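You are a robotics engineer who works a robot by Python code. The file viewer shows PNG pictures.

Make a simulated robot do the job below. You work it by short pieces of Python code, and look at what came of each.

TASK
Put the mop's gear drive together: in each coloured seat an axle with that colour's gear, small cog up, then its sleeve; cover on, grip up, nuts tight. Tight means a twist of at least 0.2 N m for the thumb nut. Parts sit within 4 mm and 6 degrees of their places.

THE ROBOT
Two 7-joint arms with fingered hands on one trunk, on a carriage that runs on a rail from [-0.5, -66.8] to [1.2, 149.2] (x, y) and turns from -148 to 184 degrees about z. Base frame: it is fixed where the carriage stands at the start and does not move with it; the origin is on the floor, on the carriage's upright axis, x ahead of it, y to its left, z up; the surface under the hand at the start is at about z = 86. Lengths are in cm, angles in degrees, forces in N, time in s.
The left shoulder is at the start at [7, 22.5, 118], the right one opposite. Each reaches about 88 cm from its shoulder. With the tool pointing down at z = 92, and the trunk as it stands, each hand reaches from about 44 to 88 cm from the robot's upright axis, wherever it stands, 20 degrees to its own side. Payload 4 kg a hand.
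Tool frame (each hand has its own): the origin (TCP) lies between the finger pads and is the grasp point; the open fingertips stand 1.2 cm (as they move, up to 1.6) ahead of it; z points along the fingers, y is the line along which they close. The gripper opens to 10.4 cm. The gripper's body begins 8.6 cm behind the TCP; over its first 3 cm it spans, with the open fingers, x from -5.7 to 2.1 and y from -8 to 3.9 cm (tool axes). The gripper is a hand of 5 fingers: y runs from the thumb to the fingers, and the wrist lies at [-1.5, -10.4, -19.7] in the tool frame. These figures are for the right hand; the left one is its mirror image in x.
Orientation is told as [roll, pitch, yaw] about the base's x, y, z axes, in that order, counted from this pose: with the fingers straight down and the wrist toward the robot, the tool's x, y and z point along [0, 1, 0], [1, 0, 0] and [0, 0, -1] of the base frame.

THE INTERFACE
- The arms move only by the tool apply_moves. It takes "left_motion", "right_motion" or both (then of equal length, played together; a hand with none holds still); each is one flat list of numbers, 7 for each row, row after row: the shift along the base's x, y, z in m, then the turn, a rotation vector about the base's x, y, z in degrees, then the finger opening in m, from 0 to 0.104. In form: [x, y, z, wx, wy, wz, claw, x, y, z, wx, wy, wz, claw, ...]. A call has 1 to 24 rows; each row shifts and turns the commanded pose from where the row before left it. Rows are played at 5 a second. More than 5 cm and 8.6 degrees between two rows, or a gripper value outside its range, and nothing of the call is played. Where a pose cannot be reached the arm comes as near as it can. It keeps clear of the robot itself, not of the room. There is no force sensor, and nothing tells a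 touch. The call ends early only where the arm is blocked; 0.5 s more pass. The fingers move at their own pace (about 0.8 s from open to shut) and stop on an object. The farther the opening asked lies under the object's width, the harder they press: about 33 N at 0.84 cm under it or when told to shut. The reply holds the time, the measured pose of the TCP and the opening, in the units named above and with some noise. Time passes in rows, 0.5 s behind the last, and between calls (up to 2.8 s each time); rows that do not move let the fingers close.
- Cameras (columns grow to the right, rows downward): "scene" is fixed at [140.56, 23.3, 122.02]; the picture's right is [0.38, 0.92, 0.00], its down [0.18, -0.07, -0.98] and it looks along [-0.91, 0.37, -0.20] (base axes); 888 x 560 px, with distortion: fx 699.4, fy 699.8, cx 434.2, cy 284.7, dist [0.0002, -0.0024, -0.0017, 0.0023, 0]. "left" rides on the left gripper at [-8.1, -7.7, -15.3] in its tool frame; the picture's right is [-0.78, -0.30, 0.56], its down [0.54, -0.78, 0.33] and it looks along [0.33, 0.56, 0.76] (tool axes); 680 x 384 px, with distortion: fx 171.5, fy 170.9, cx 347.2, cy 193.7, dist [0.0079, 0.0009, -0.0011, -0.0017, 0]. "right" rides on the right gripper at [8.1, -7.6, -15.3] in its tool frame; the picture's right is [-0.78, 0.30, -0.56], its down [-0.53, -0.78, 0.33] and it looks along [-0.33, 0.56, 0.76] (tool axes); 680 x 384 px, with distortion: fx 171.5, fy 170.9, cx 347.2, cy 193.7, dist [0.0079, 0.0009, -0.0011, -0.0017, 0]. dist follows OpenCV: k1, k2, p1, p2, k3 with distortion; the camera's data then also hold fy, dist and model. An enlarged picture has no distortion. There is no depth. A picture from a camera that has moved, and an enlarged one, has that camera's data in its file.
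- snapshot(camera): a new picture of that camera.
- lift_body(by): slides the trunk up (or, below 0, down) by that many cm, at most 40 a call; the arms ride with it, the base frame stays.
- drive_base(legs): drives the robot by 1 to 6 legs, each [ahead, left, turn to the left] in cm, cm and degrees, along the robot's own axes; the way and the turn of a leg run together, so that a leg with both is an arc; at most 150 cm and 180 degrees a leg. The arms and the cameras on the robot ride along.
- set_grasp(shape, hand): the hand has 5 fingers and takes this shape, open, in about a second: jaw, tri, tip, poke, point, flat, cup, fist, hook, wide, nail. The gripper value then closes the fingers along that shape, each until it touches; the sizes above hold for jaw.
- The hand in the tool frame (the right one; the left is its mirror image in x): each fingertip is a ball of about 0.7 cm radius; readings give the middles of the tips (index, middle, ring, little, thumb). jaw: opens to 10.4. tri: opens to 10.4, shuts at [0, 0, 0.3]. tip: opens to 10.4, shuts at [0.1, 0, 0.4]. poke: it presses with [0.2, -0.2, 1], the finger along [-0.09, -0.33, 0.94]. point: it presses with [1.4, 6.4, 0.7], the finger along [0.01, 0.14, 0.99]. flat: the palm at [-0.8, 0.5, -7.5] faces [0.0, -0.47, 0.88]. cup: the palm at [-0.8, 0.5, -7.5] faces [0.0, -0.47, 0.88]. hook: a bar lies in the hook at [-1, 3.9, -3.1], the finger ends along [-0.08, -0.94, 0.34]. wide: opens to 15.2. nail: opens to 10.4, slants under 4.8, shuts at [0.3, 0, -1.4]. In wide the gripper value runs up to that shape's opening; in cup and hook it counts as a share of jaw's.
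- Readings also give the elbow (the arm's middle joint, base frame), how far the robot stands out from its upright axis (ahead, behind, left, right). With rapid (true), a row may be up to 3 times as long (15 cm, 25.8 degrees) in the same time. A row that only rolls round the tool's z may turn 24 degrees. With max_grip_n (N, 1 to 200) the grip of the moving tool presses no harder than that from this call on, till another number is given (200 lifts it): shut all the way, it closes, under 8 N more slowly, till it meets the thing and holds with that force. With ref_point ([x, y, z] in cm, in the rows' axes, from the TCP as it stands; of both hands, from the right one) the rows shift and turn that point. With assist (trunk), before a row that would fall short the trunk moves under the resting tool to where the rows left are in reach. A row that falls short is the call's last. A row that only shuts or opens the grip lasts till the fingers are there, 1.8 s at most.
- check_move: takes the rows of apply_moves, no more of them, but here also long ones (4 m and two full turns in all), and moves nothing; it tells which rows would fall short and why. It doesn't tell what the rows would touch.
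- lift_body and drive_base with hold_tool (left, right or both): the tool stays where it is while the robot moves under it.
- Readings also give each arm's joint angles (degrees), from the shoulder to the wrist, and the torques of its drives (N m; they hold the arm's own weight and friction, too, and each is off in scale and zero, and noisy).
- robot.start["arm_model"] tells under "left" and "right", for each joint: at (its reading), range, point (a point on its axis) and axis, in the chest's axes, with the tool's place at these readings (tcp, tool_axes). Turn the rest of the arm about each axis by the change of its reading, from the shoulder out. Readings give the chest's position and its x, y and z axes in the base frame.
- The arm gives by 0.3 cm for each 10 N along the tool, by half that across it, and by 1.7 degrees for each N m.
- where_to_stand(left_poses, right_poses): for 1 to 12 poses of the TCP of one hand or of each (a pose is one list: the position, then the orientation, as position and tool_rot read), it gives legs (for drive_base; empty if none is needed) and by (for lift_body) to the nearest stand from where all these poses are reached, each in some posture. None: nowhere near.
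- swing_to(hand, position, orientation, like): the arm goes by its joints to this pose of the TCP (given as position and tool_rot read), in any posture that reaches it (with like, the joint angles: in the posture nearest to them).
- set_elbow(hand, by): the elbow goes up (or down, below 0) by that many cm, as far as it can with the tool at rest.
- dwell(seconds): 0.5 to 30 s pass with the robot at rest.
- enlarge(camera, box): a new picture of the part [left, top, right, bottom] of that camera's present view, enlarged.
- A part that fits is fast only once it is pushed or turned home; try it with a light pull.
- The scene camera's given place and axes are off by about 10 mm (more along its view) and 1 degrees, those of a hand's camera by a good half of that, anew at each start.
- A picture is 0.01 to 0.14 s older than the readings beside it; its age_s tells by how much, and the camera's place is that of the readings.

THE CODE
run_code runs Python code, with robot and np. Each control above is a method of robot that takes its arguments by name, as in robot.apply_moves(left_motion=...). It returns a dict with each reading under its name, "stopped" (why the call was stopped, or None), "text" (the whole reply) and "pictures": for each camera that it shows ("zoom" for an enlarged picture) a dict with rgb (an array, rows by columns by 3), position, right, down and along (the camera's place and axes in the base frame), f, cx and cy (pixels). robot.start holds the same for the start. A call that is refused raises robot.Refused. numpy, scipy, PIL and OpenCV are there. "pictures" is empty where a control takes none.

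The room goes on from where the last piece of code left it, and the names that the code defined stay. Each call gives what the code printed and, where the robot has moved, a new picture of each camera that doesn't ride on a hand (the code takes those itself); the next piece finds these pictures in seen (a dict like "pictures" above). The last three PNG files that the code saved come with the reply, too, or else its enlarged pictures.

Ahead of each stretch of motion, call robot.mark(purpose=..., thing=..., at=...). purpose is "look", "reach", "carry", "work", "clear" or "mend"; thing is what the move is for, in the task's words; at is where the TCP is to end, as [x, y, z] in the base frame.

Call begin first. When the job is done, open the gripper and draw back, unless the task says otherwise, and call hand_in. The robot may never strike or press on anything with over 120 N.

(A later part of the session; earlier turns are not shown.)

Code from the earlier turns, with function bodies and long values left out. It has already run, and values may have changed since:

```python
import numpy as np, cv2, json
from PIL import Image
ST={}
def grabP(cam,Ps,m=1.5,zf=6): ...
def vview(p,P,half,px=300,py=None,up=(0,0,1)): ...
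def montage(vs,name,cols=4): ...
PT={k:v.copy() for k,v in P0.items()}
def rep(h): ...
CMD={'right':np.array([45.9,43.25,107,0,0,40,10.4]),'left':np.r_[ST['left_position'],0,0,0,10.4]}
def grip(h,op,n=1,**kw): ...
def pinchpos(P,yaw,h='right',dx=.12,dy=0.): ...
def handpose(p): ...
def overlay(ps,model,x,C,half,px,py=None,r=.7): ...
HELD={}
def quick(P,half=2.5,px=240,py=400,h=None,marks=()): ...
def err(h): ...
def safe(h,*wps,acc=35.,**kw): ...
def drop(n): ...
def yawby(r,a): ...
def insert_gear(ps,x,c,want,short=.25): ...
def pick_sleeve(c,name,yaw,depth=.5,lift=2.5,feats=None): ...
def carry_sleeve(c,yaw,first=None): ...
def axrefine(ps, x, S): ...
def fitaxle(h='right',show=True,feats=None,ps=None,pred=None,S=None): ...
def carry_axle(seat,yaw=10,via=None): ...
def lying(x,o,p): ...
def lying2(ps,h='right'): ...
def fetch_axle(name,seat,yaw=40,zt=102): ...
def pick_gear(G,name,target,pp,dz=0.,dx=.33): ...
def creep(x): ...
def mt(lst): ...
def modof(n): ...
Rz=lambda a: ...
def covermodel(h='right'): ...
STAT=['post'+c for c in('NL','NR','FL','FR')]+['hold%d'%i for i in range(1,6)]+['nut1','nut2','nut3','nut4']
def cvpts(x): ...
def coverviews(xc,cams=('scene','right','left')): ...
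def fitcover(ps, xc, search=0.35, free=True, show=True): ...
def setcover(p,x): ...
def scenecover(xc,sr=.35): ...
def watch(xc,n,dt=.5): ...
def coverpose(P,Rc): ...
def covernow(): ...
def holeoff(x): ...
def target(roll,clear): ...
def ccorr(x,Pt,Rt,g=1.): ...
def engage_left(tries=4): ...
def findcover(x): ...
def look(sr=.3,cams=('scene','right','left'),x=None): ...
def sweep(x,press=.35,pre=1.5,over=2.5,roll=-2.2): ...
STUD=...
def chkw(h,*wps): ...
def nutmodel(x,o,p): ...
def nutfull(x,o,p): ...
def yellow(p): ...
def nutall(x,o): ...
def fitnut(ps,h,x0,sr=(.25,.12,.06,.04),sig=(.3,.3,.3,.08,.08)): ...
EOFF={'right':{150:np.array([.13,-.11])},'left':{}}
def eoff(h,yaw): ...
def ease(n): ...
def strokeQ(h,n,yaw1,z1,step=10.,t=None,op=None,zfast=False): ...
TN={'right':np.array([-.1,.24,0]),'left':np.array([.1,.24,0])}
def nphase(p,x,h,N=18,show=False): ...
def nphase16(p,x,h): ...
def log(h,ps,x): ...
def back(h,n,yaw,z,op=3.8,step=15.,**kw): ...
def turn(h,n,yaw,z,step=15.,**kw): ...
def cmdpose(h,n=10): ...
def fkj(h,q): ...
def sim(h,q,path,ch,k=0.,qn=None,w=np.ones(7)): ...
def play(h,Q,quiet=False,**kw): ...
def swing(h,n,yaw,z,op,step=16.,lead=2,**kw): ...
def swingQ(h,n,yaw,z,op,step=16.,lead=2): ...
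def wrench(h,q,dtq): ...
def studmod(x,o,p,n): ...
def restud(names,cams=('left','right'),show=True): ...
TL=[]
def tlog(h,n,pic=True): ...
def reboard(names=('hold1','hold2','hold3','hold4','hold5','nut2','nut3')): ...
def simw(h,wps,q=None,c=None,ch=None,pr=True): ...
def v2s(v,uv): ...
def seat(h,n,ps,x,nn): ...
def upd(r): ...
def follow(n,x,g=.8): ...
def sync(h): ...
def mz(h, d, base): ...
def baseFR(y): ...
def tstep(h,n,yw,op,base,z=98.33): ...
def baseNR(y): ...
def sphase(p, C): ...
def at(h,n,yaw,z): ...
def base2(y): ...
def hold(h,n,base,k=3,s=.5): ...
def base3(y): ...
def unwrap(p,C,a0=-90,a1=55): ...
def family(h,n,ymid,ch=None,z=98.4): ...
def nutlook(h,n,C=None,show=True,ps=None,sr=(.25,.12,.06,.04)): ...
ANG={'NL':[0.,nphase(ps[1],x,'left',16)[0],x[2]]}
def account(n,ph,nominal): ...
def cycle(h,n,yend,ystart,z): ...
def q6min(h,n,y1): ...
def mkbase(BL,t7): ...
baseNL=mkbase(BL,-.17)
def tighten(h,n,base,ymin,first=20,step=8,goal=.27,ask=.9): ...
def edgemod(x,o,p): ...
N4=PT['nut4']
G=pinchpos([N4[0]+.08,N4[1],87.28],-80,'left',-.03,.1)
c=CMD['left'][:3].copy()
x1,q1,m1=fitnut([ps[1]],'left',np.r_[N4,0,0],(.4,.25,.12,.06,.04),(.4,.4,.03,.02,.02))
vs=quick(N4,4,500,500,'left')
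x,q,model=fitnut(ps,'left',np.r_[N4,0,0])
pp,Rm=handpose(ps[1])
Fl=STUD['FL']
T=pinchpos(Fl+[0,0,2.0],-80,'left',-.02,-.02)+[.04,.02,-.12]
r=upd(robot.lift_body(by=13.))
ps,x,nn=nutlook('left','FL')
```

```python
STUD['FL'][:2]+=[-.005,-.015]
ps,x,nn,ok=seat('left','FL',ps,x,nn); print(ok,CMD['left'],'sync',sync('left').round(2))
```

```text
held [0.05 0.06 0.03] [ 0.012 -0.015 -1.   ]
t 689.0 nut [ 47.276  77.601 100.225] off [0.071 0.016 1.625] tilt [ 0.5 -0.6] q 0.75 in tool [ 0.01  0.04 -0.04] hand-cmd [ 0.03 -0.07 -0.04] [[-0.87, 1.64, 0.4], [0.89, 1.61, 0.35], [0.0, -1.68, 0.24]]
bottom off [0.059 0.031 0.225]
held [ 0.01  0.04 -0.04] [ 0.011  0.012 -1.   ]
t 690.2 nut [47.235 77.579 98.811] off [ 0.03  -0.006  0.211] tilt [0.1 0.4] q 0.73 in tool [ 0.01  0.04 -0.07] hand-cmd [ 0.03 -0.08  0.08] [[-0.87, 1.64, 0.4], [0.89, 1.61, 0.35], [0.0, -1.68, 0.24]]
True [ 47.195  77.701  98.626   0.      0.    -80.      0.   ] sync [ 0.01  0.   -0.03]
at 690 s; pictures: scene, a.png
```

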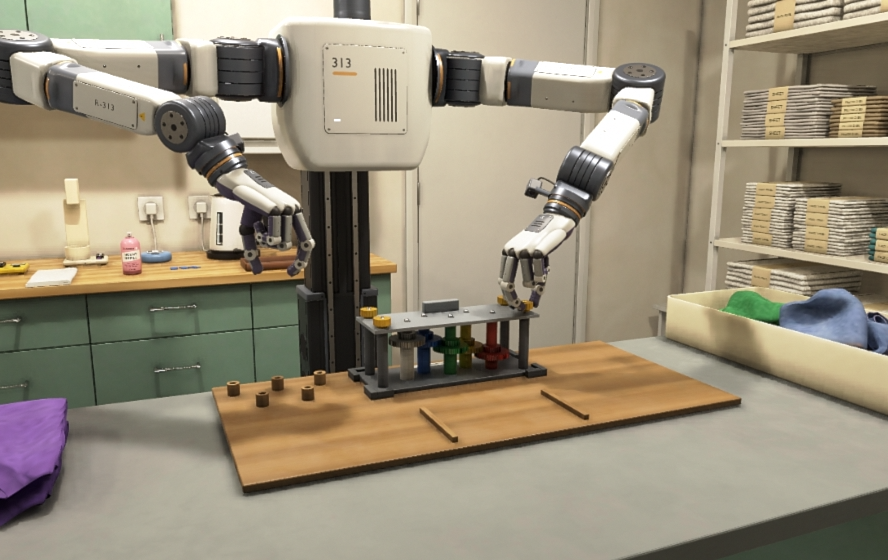

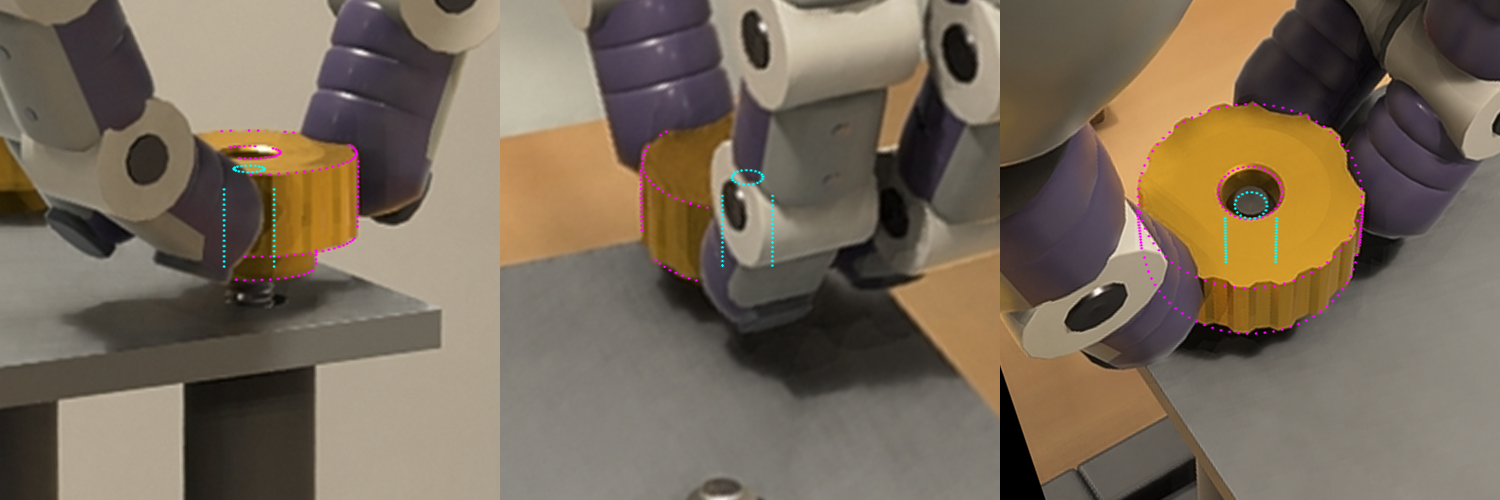

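```python
STUD['FL'][:2]=x[:2]; TN['left']=np.array([.03,.04,0]); EOFF['left']={0:np.array([-.01,-.04])}
ANG['FL']=[0.,nphase(ps[1],x,'left',16)[0],x[2]]; BLF={-80:np.array(ST['left_joint torques'])}
robot.mark(purpose='work',thing='thumb nut',at=[47.2,77.6,98.4])
for z in (98.62,98.55,98.48):
    m=min(q6min('left','FL',-233)[0],q6min('left','FL',36)[0]); print('min q6',m)
    if m<21: print('elbow too high'); break
    x=cycle('left','FL',-233,36,z)
```

```text
min q6 26
   end [85.0, 19.0, -114.0, 86.0, 97.0, -100.0, -166.0] [0.02 0.   0.06] [[-0.85, 1.57], [0.89, 1.61], [0.07, -1.8]] [18.06, 1.15, 4.95, -0.17, -0.46, -0.92, -0.1] [ 0.01 -0.06  0.05]
t 698.1 nut [47.218 77.581 98.762] off [-0.017  0.002  0.162] tilt [-0.  -0.1] q 0.83 in tool [-0.06  0.06 -0.27] hand-cmd [-0.12  0.02 -0.  ] [[-0.87, 2.59, 0.42], [0.97, 2.54, 0.32], [0.03, -2.77, 0.32]]
   turned 151 of 153, total 151
min q6 24
   end [86.0, 18.0, -116.0, 85.0, 97.0, -98.0, -166.0] [-0.03 -0.14 -0.03] [[-0.9, 1.5], [0.93, 1.43], [0.0, -1.85]] [18.49, 0.56, 5.98, -0.41, -0.27, -0.8, -0.12] [-0.07  0.03 -0.04]
t 708.5 nut [47.23  77.574 98.696] off [ 0.008 -0.007  0.096] tilt [0.1 0. ] q 0.79 in tool [ 0.06  0.07 -0.12] hand-cmd [-0.03 -0.03  0.07] [[-0.87, 2.63, 0.39], [0.94, 2.59, 0.42], [0.05, -2.71, 0.36]]
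   turned 259 of 269, total 410
min q6 22
   end [86.0, 18.0, -116.0, 85.0, 98.0, -98.0, -166.0] [-0.   -0.05 -0.01] [[-0.89, 1.43], [0.81, 1.59], [0.06, -1.82]] [17.91, -0.45, 6.21, 0.0, 0.14, -0.61, -0.18] [-0.    0.06  0.04]
t 719.2 nut [47.232 77.571 98.622] off [ 0.004 -0.004  0.022] tilt [ 0.1 -0. ] q 0.80 in tool [-0.08  0.05 -0.25] hand-cmd [-0.08  0.05  0.08] [[-0.9, 2.62, 0.43], [0.77, 2.68, 0.4], [-0.01, -2.72, 0.24]]
   turned 271 of 269, total 681
at 719 s; pictures: scene, a.png
```

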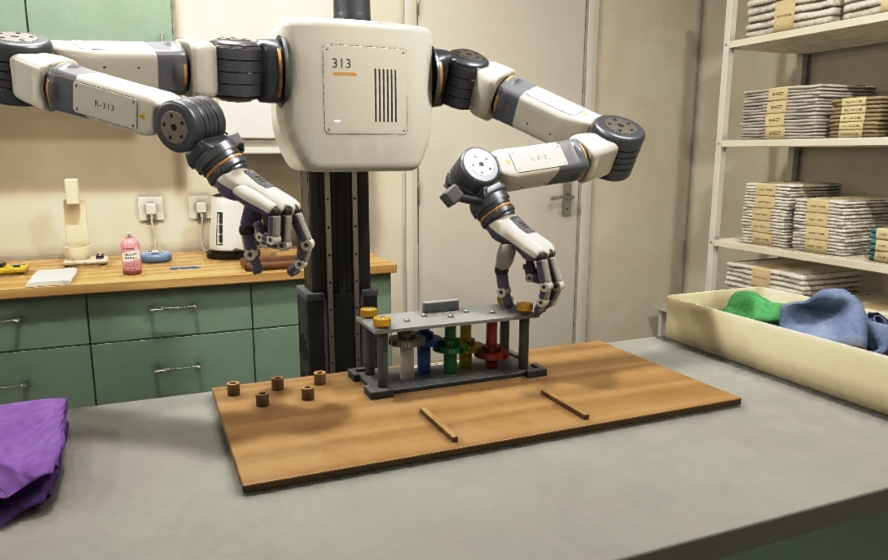

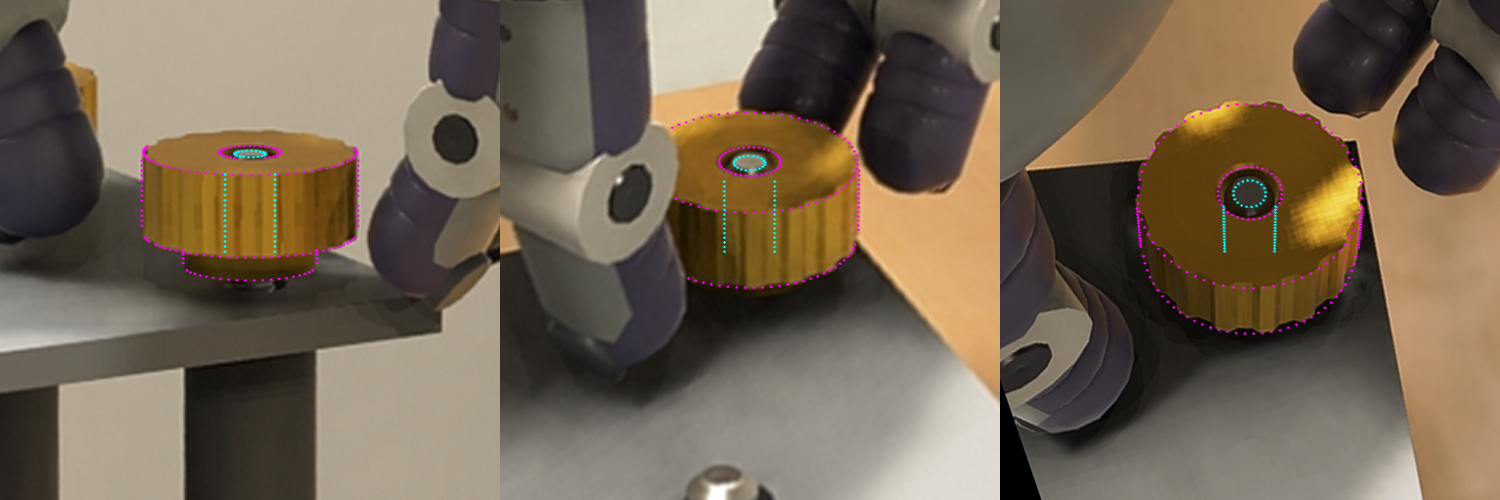

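```python
for z,ys in ((98.42,36),(98.35,36),(98.32,-34)):
    m=min(q6min('left','FL',-233)[0],q6min('left','FL',36)[0]); print('min q6',m)
    if m<19: print('elbow too high'); break
    x=cycle('left','FL',-233,ys,z)
d=tlog('left','FL')
```

```text
min q6 17
elbow too high
yaw 36 err 0.1 op 3.89 tq [13.91, 1.47, 6.13, 2.3, -0.75, -0.34, -0.2] tips [[-0.9, 2.62], [0.77, 2.68], [-0.01, -2.72]] ph 1.8 nut [ 0.   -0.    0.02] tool [-0.09  0.04] hc [-0.08  0.06  0.05]
at 719 s; pictures: 5162_zoom.png, 5164_zoom.png, 5166_zoom.png
```

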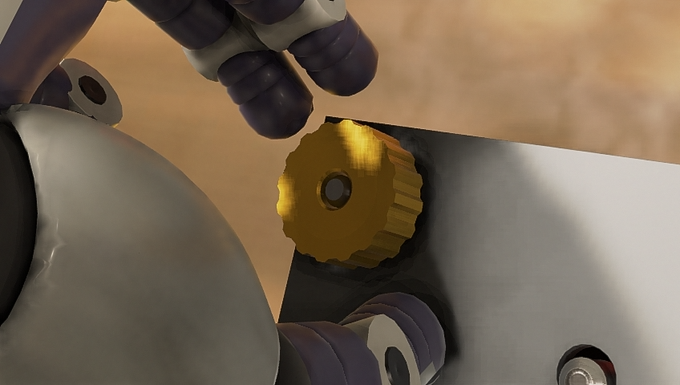

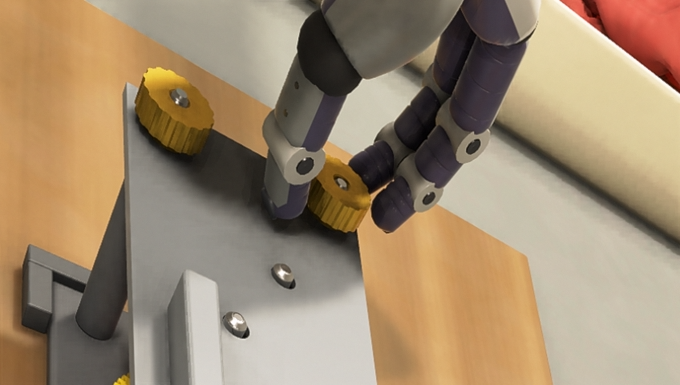

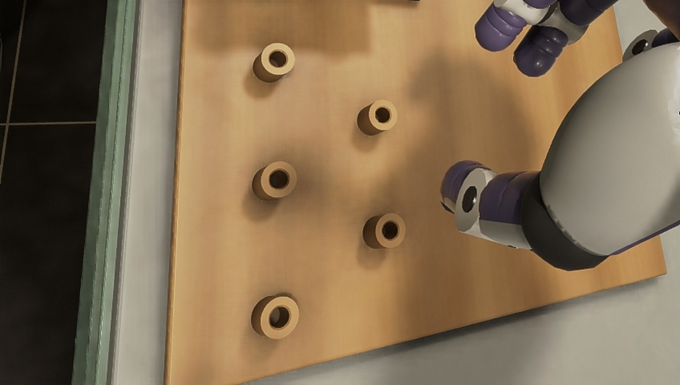

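```python
print(ST['left_joint angles'],ST['left_elbow'])
upd(robot.set_elbow(hand='left',by=-3.8)); sync('left'); print(ST['left_joint angles'],ST['left_elbow'],q6min('left','FL',-233))
for z,ys in ((98.42,35),(98.35,35),(98.32,-34)):
    m=min(q6min('left','FL',-233)[0],q6min('left','FL',36)[0]); print('min q6',m)
    if m<19: print('elbow too high'); break
    x=cycle('left','FL',-233,ys,z)
d=tlog('left','FL'); montage([vview(p,d['x'][:3],3,500) for p in d['ps']],'a.png')
```

```text
[61.4, 36.5, -92.6, 117.8, 28.2, -102.0, 117.7] [32.5, 103.85, 122.31]
[53.7, 36.2, -83.7, 117.6, 23.2, -104.9, 111.2] [30.81, 103.97, 119.31] (29, [83, 19, -112, 85, 95, -101, -165])
min q6 29
   end [84.0, 18.0, -114.0, 85.0, 96.0, -100.0, -166.0] [-0.03 -0.15 -0.07] [[-0.88, 1.44], [0.95, 1.56], [-0.02, -1.82]] [19.59, 0.34, 6.43, -0.32, -0.37, -0.94, -0.19] [-0.05  0.01  0.04]
t 731.0 nut [47.223 77.583 98.543] off [-0.008  0.011 -0.057] tilt [ 0.1 -0.3] q 0.83 in tool [ 0.03 -0.01 -0.2 ] hand-cmd [-0.03  0.01  0.03] [[-0.77, 2.64, 0.42], [0.84, 2.51, 0.35], [-0.05, -2.75, 0.28]]
   turned 265 of 269, total 946
min q6 25
   end [86.0, 18.0, -116.0, 86.0, 98.0, -98.0, -166.0] [-0.1   0.11  0.06] [[-0.79, 1.46], [0.99, 1.4], [0.01, -1.74]] [17.57, -0.4, 6.86, -0.17, 0.2, -0.67, -0.16] [ 0.01 -0.02 -0.04]
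t 742.1 nut [47.227 77.572 98.471] off [ 0.002 -0.009 -0.129] tilt [0.  0.2] q 0.81 in tool [-0.    0.   -0.26] hand-cmd [ 0.06 -0.02 -0.09] [[-0.8, 2.74, 0.33], [0.8, 2.68, 0.37], [-0.06, -2.71, 0.28]]
   turned 255 of 268, total 1201
min q6 19
   end [86.0, 18.0, -116.0, 85.0, 97.0, -98.0, -166.0] [0.02 0.01 0.01] [[-0.97, 1.52], [0.87, 1.28], [0.07, -1.57]] [18.68, 1.15, 6.66, -0.74, -0.22, -0.84, -0.06] [ 0.02 -0.07 -0.01]
t 753.5 nut [47.355 77.591 98.395] off [ 0.129  0.017 -0.205] tilt [0.2 0.1] q 0.83 in tool [-0.01  0.17  0.  ] hand-cmd [0.05 0.09 0.06] [[-0.86, 2.62, 0.47], [0.88, 2.61, 0.38], [0.1, -2.7, 0.27]]
   turned 276 of 268, total 1477
yaw -34 err -0.3 op 3.82 tq [11.63, 2.26, 6.89, 2.04, -0.68, 0.56, -0.12] tips [[-0.86, 2.62], [0.88, 2.61], [0.1, -2.7]] ph -6.4 nut [ 0.02 -0.01 -0.2 ] tool [-0.01  0.17] hc [0.05 0.07 0.06]
at 753 s; pictures: scene, a.png
```

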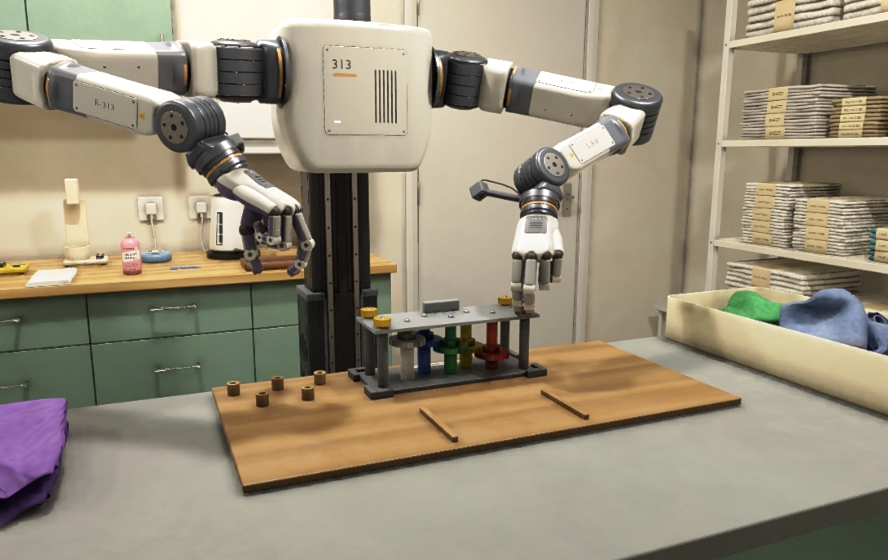

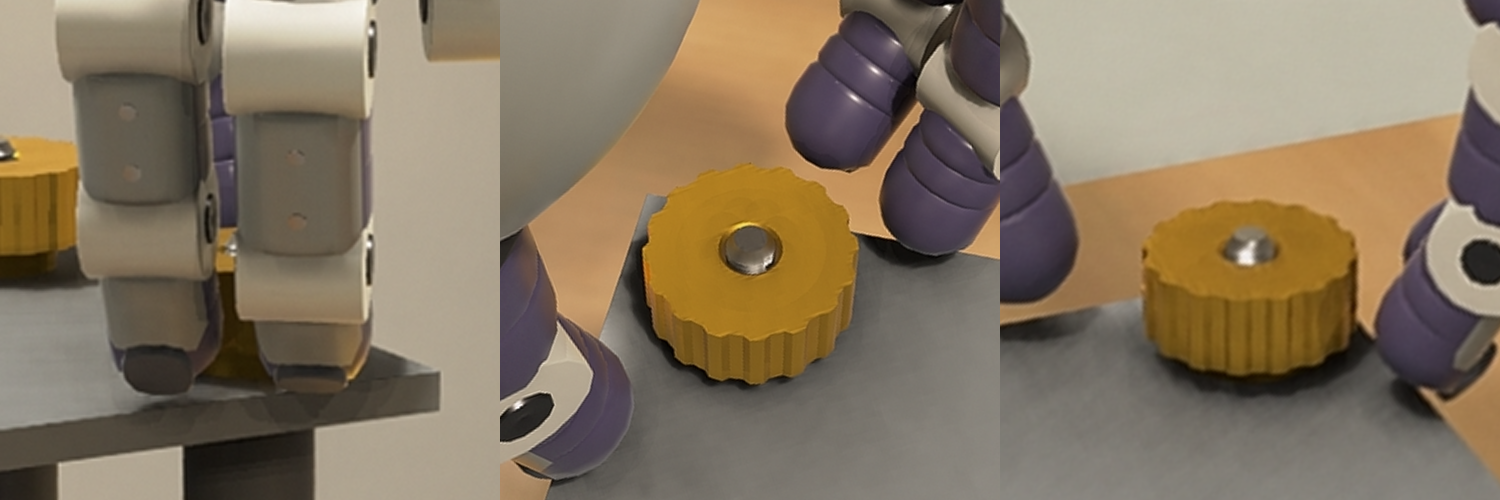

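```python
BLF={}; tot=0
for yw in (-56,-74,-91,-107,-123,-139):
    ph0=TL[-1]['ph']; y0=CMD['left'][5]
    swing('left','FL',yw,98.28,0,lead=0,step=10,quiet=True,max_grip_n=10); sync('left'); d=tlog('left','FL')
    lag=(d['ph']-ph0-(yw-y0)+5)%22.5-5; print('   lag %.1f'%lag)
    if yw<-56: tot+=lag
    if tot>5 or abs(d['it'][0])>.5: break
    BLF[yw]=d['tq']
montage([vview(p,np.r_[STUD['FL'][:2],98.4],3,500) for p in d['ps']],'a.png')
```

```text
yaw -56 err 0.0 op 1.56 tq [14.27, 2.28, 7.14, 0.43, -0.55, 0.58, -0.26] tips [[-0.97, 1.5], [0.9, 1.5], [-0.07, -1.53]] ph -4.4 nut [-0.07 -0.01 -0.2 ] tool [-0.01  0.04] hc [-0.07 -0.08  0.05]
   lag 1.5
yaw -74 err -0.1 op 1.63 tq [13.26, 2.18, 6.53, -0.09, -0.33, 0.5, -0.31] tips [[-0.97, 1.5], [0.9, 1.5], [-0.21, -1.64]] ph 3.5 nut [-0.07  0.   -0.21] tool [-0.02  0.04] hc [-0.05 -0.03  0.07]
   lag 3.4
yaw -91 err 0.2 op 1.61 tq [13.4, 2.12, 6.67, 1.09, 0.24, 0.0, -0.16] tips [[-1.0, 1.49], [0.9, 1.41], [0.01, -1.71]] ph -5.7 nut [-0.09 -0.01 -0.22] tool [-0.06  0.06] hc [-0.01  0.01 -0.04]
   lag 7.8
at 759 s; pictures: scene, a.png
```

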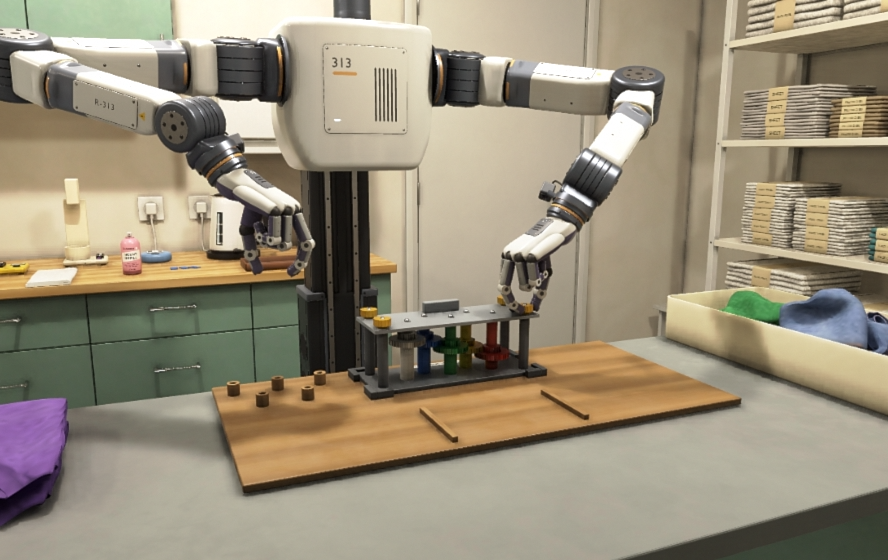

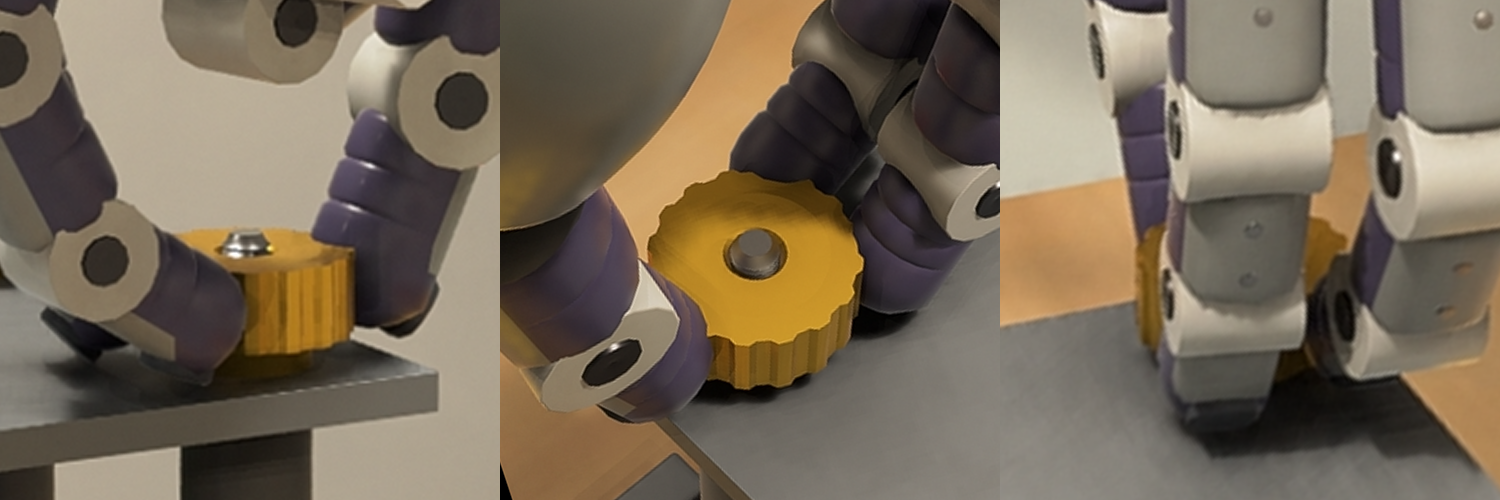

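```python
import inspect
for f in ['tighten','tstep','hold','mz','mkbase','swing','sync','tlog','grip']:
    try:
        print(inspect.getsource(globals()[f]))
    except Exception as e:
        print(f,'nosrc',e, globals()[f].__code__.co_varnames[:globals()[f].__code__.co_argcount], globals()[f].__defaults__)
print(CMD, STUD, TN, BLF)
print(TL[-1])
p=grabP('scene',[[44,52,87],[44,80,99]],5); Image.fromarray(vview(p,np.array([44,65,94.]),18,1400,850)['rgb']).save('a.png')
```

```text
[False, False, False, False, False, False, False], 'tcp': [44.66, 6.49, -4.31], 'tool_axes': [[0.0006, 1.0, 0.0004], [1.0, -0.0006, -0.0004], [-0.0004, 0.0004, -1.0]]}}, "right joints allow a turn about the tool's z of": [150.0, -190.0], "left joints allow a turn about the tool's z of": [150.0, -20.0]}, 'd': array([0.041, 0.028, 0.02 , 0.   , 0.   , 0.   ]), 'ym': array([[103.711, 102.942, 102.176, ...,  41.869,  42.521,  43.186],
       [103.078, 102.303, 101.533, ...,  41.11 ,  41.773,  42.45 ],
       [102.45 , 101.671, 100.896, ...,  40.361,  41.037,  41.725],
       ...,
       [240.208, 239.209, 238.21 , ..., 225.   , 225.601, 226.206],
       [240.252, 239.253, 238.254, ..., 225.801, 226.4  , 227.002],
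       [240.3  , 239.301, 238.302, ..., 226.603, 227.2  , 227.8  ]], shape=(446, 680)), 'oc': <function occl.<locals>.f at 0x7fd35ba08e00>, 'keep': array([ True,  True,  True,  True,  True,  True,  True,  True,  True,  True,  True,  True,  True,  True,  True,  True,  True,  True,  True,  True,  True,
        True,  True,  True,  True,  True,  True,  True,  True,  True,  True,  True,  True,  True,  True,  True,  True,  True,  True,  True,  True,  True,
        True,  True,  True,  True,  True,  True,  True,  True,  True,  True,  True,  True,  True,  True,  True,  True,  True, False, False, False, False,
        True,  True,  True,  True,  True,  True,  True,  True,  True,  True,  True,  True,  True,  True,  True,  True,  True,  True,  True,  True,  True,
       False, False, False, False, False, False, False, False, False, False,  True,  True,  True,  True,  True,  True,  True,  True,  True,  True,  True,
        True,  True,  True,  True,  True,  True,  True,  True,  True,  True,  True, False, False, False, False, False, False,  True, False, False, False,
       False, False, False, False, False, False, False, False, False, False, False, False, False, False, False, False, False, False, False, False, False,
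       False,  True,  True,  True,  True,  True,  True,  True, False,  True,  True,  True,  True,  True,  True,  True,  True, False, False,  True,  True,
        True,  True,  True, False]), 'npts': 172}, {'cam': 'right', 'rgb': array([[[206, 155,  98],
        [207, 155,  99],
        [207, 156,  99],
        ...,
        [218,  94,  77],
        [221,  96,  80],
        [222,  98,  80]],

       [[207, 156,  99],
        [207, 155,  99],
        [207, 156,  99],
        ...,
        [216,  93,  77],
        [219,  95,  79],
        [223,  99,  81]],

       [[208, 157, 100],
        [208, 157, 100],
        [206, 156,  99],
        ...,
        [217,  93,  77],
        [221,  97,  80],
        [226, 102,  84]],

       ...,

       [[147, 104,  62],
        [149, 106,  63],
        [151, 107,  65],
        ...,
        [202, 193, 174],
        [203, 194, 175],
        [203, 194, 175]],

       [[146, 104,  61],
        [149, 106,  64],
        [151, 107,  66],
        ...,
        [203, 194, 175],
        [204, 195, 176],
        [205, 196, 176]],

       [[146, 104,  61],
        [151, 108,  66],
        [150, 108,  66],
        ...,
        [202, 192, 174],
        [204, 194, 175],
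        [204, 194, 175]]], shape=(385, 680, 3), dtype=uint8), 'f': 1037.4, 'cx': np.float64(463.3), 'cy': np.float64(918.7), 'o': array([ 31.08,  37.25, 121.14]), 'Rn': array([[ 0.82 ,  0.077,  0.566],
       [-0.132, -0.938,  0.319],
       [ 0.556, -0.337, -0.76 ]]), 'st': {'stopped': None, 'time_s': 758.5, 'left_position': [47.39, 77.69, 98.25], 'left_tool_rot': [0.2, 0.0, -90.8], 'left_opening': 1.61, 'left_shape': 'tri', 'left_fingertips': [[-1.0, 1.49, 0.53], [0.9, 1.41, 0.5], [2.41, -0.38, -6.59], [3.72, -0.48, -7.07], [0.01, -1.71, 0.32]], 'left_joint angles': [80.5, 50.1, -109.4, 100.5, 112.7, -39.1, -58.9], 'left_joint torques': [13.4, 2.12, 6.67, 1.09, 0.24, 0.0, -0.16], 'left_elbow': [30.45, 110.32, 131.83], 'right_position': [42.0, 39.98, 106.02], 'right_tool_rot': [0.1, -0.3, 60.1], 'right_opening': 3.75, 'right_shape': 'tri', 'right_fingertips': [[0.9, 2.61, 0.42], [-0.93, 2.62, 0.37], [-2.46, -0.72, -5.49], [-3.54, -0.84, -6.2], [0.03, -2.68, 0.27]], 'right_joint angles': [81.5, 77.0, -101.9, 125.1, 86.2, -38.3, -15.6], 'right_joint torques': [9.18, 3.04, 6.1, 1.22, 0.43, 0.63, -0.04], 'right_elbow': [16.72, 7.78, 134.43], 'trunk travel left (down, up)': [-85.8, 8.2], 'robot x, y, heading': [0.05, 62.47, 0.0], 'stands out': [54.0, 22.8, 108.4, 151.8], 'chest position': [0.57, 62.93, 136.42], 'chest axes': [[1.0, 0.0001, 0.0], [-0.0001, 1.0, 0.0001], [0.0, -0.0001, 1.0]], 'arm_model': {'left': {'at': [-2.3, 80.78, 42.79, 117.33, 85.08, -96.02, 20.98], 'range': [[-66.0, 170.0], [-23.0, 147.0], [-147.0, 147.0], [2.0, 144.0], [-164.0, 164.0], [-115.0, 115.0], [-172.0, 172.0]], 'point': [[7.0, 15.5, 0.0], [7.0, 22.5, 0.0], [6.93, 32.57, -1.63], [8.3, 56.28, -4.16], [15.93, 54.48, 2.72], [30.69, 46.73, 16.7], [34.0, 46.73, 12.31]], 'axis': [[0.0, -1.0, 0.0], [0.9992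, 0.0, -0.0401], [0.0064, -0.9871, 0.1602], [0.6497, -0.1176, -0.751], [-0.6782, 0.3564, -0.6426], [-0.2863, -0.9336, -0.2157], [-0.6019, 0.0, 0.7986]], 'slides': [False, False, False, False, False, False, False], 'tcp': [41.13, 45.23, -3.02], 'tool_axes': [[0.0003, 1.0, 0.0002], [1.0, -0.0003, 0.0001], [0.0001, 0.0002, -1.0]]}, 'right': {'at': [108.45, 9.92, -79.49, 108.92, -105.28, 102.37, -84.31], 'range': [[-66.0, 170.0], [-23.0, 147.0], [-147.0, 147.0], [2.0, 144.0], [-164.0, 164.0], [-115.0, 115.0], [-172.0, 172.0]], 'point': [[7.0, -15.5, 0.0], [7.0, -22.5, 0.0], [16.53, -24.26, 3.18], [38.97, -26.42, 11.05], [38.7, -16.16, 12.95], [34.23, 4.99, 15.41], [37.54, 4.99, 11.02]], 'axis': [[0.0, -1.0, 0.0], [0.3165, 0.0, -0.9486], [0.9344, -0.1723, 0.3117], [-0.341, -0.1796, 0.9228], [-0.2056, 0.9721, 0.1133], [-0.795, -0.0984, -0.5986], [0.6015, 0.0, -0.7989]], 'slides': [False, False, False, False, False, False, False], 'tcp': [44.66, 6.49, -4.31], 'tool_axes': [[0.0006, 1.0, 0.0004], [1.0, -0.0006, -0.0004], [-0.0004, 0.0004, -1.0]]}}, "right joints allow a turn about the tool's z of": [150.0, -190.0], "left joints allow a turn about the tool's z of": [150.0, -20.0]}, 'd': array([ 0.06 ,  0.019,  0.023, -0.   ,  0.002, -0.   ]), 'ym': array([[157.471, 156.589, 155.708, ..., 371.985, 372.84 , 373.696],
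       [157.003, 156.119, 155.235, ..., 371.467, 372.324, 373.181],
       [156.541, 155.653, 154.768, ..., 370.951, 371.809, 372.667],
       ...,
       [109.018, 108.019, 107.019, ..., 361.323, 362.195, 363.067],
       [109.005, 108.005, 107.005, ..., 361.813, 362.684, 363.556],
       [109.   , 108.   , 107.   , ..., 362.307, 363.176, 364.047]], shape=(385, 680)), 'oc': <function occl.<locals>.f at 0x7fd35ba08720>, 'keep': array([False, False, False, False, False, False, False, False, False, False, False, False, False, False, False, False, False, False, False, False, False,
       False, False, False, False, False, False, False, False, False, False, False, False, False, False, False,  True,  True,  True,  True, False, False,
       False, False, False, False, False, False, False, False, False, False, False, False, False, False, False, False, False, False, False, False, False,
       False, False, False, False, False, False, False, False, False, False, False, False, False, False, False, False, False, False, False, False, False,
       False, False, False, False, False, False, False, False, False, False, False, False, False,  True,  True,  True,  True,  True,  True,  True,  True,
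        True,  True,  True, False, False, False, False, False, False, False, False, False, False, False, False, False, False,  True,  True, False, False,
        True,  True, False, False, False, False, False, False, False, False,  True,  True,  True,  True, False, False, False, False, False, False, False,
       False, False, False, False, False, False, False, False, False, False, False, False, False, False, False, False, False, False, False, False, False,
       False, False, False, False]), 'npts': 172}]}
at 759 s; pictures: a.png
```

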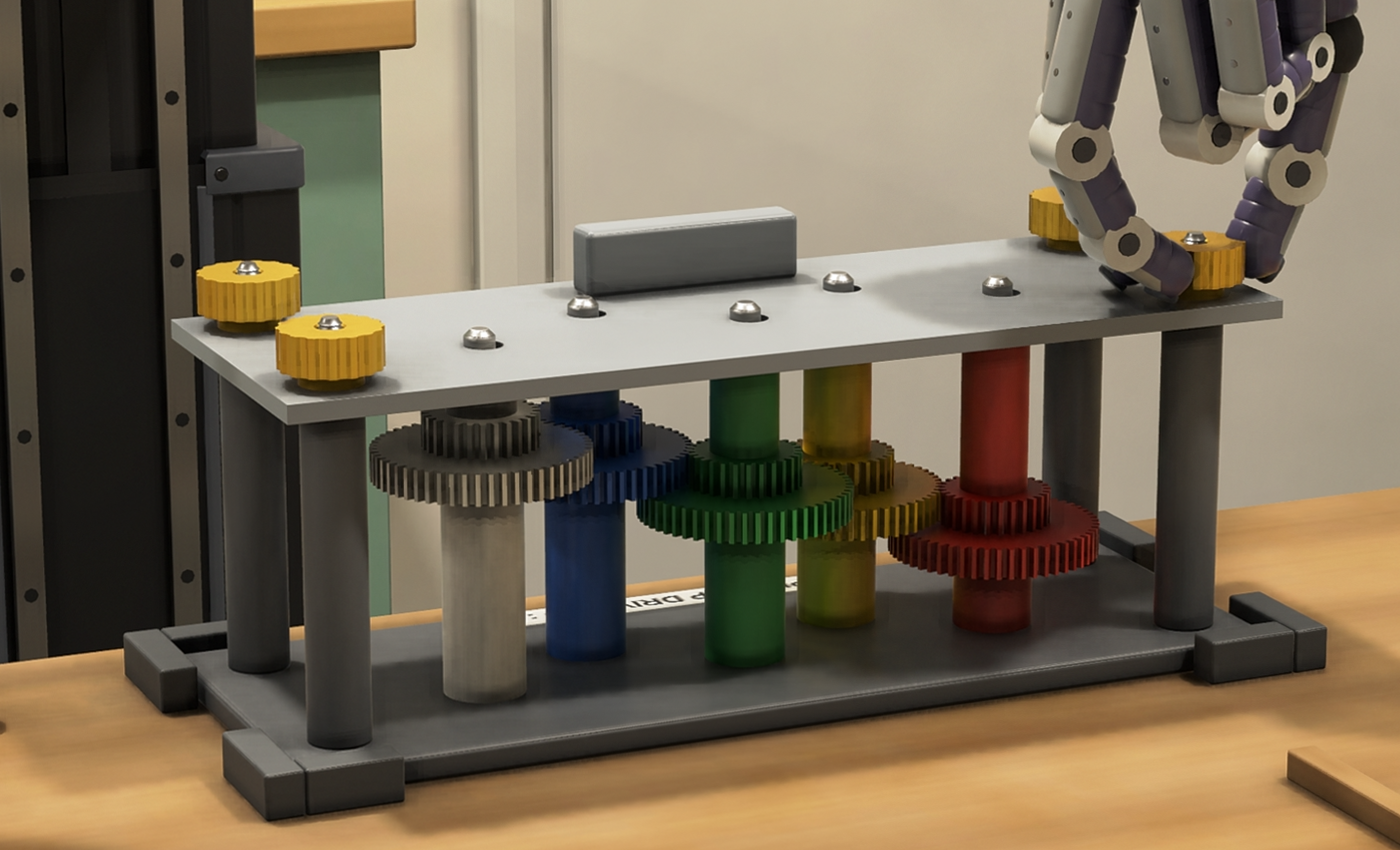

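```python
print(CMD); print(STUD); print(TN); print(BLF)
print({k:(v if k in('x','ph','phase','yaw','tq','n','h') else type(v).__name__) for k,v in TL[-1].items()})
Image.fromarray(np.zeros((8,8,3),np.uint8)).save('a.png')
```

```text
{'right': array([ 41.988,  39.929, 106.015,   0.   ,   0.   ,  60.   ,   3.8  ]), 'left': array([ 47.302,  77.634,  98.327,   0.   ,   0.   , -91.   ,   0.   ])}
{'NL': array([40.81, 77.62, 98.6 ]), 'FL': array([47.329, 77.587, 98.6  ]), 'NR': array([40.715, 54.02 , 98.6  ]), 'FR': array([47.118, 54.   , 98.6  ])}
{'right': array([-0.02,  0.16,  0.  ]), 'left': array([0.03, 0.04, 0.  ])}
{-56: array([14.27,  2.28,  7.14,  0.43, -0.55,  0.58, -0.26]), -74: array([13.26,  2.18,  6.53, -0.09, -0.33,  0.5 , -0.31])}
{'t': 'float', 'cmd': 'ndarray', 'q': 'ndarray', 'tq': array([13.4 ,  2.12,  6.67,  1.09,  0.24,  0.  , -0.16]), 'tips': 'ndarray', 'rot': 'list', 'p': 'list', 'op': 'float', 'x': array([47.237, 77.582, 98.381,  0.001,  0.001]), 'ph': np.float64(-5.696141399349781), 'it': 'ndarray', 'hc': 'ndarray', 'ps': 'list'}
at 759 s; pictures: a.png
```

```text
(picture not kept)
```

```python
STUD['FL'][:2]=TL[-1]['x'][:2]
robot.mark(purpose='work',thing='thumb nut (far left): fresh grip to tighten',at=[float(STUD['FL'][0]),float(STUD['FL'][1]),98.3])
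grip('left',3.8,quiet=True)
d0=tlog('left','FL')
swing('left','FL',-66,98.28,3.8,lead=0,step=14); sync('left'); d1=tlog('left','FL')
print([ (y,baseNL(y).round(2).tolist()) for y in (-66,-80,-91,-100,-110,-120)])
p=grabP('scene',[[44,72,95],[48,82,101]],5); Image.fromarray(vview(p,np.array([47,77,98.]),8,900,600)['rgb']).save('a.png')
```

```text
yaw -91 err -0.1 op 3.82 tq [14.72, 1.3, 7.27, 0.97, 0.2, 0.48, -0.14] tips [[-1.0, 2.69], [0.93, 2.66], [0.06, -2.72]] ph -4.3 nut [ 0.02 -0.   -0.19] tool [-0.01  0.06] hc [-0.04  0.01 -0.06]
left t 761.2 3 rows p [47.25, 77.68, 98.26] err [ 0.05  0.03 -0.02] rot [0.3, 0.2, -65.9] open 3.82 q [89, 52, -122, 110, 82, -23, -8] cz 136.0
yaw -66 err 0.1 op 3.82 tq [13.25, 0.85, 7.17, 1.03, -0.12, 0.72, -0.19] tips [[-1.0, 2.69], [0.92, 2.56], [0.06, -2.72]] ph -4.3 nut [ 0.05 -0.   -0.2 ] tool [0.03 0.13] hc [0.   0.06 0.02]
[(-66, [12.36, 3.05, 7.11, 1.96, -0.3, 0.73, -0.17]), (-80, [12.88, 2.19, 7.81, 1.38, -0.02, 0.76, -0.17]), (-91, [13.38, 1.73, 8.11, 1.14, 0.15, 0.7, -0.17]), (-100, [13.84, 1.51, 8.21, 1.08, 0.25, 0.59, -0.17]), (-110, [14.41, 1.41, 8.16, 1.16, 0.33, 0.42, -0.17]), (-120, [15.05, 1.48, 7.94, 1.4, 0.38, 0.18, -0.17])]
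at 761 s; pictures: scene, a.png
```

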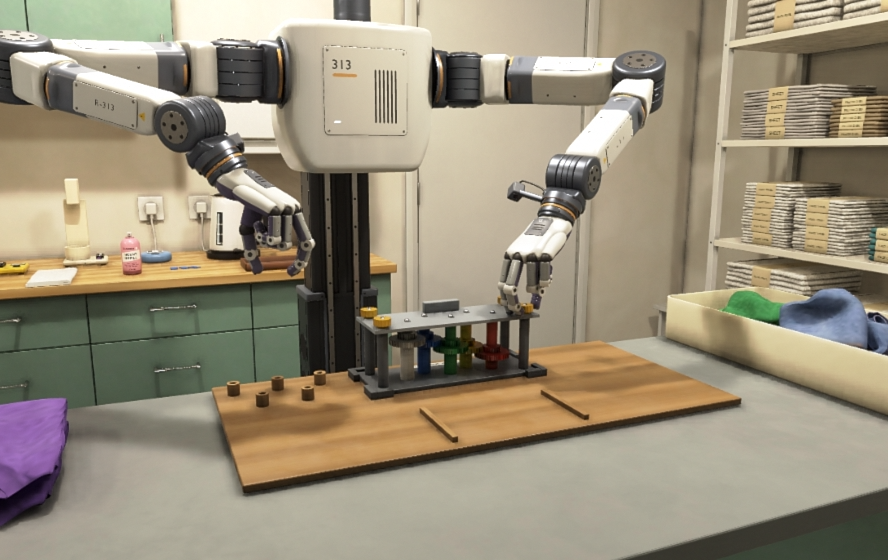

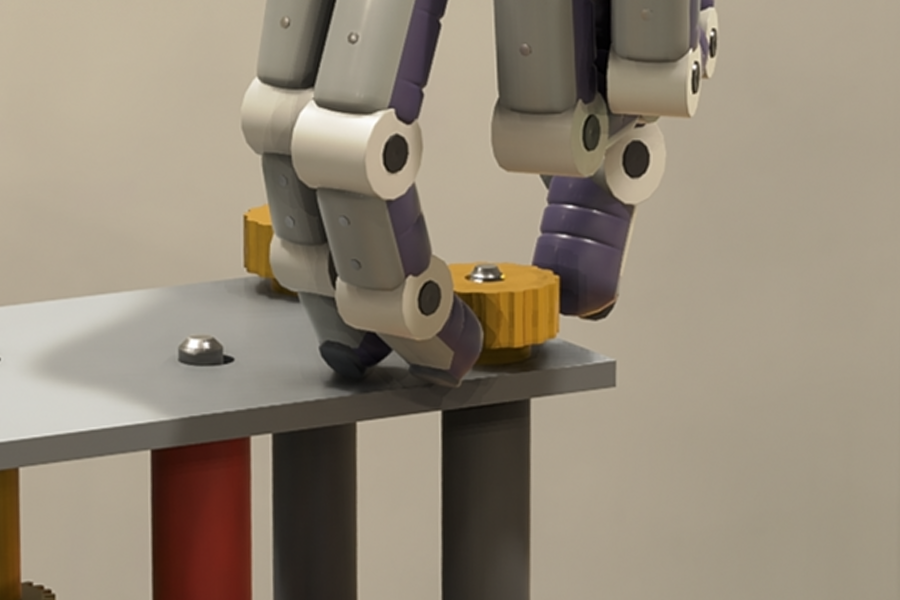

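```python
offs=np.mean([BLF[-74]-baseNL(-74), d0['tq']-baseNL(-91), d0['tq']-baseNL(-91)],axis=0); offs[6]=0
print(offs.round(2))
baseFL=lambda y: baseNL(y)+offs
robot.mark(purpose='work',thing='thumb nut (far left): tighten',at=[float(STUD['FL'][0]),float(STUD['FL'][1]),98.3])
adv,tw,why=tighten('left','FL',baseFL,-125,goal=.28)
grip('left',3.8,quiet=True)
d2=tlog('left','FL')
print(adv,np.round(tw,2),why)
p=grabP('scene',[[44,52,87],[44,80,99]],5); Image.fromarray(vview(p,np.array([44,65,94.]),18,1400,850)['rgb']).save('a.png')
```

```text
[ 1.1  -0.4  -0.9  -0.68 -0.03 -0.24  0.  ]
yaw -86 err 0.0 op 1.0 tq [13.9, 0.48, 6.85, 1.74, 0.19, 0.38, -0.07] tips [[-0.99, 0.99], [1.05, 1.18], [-0.46, -1.06]] ph -5.4 nut [ 0.23 -0.16 -0.17] tool [0.07 0.29] hc [ 0.2  -0.02  0.11]
   t 763.1 nut on by 1.1 twist -0.02 F [-1.7  1.5  0.2] thumb -0.46
grip off centre
yaw -86 err 0.0 op 4.05 tq [14.18, 1.23, 7.28, 0.83, 0.14, 0.53, -0.15] tips [[-0.85, 2.59], [0.8, 2.6], [-0.02, -2.75]] ph -5.4 nut [ 0.05 -0.05 -0.19] tool [0.05 0.21] hc [0.05 0.01 0.01]
1.140833486664576 [-0.02] grip off centre
at 764 s; pictures: scene, a.png
```

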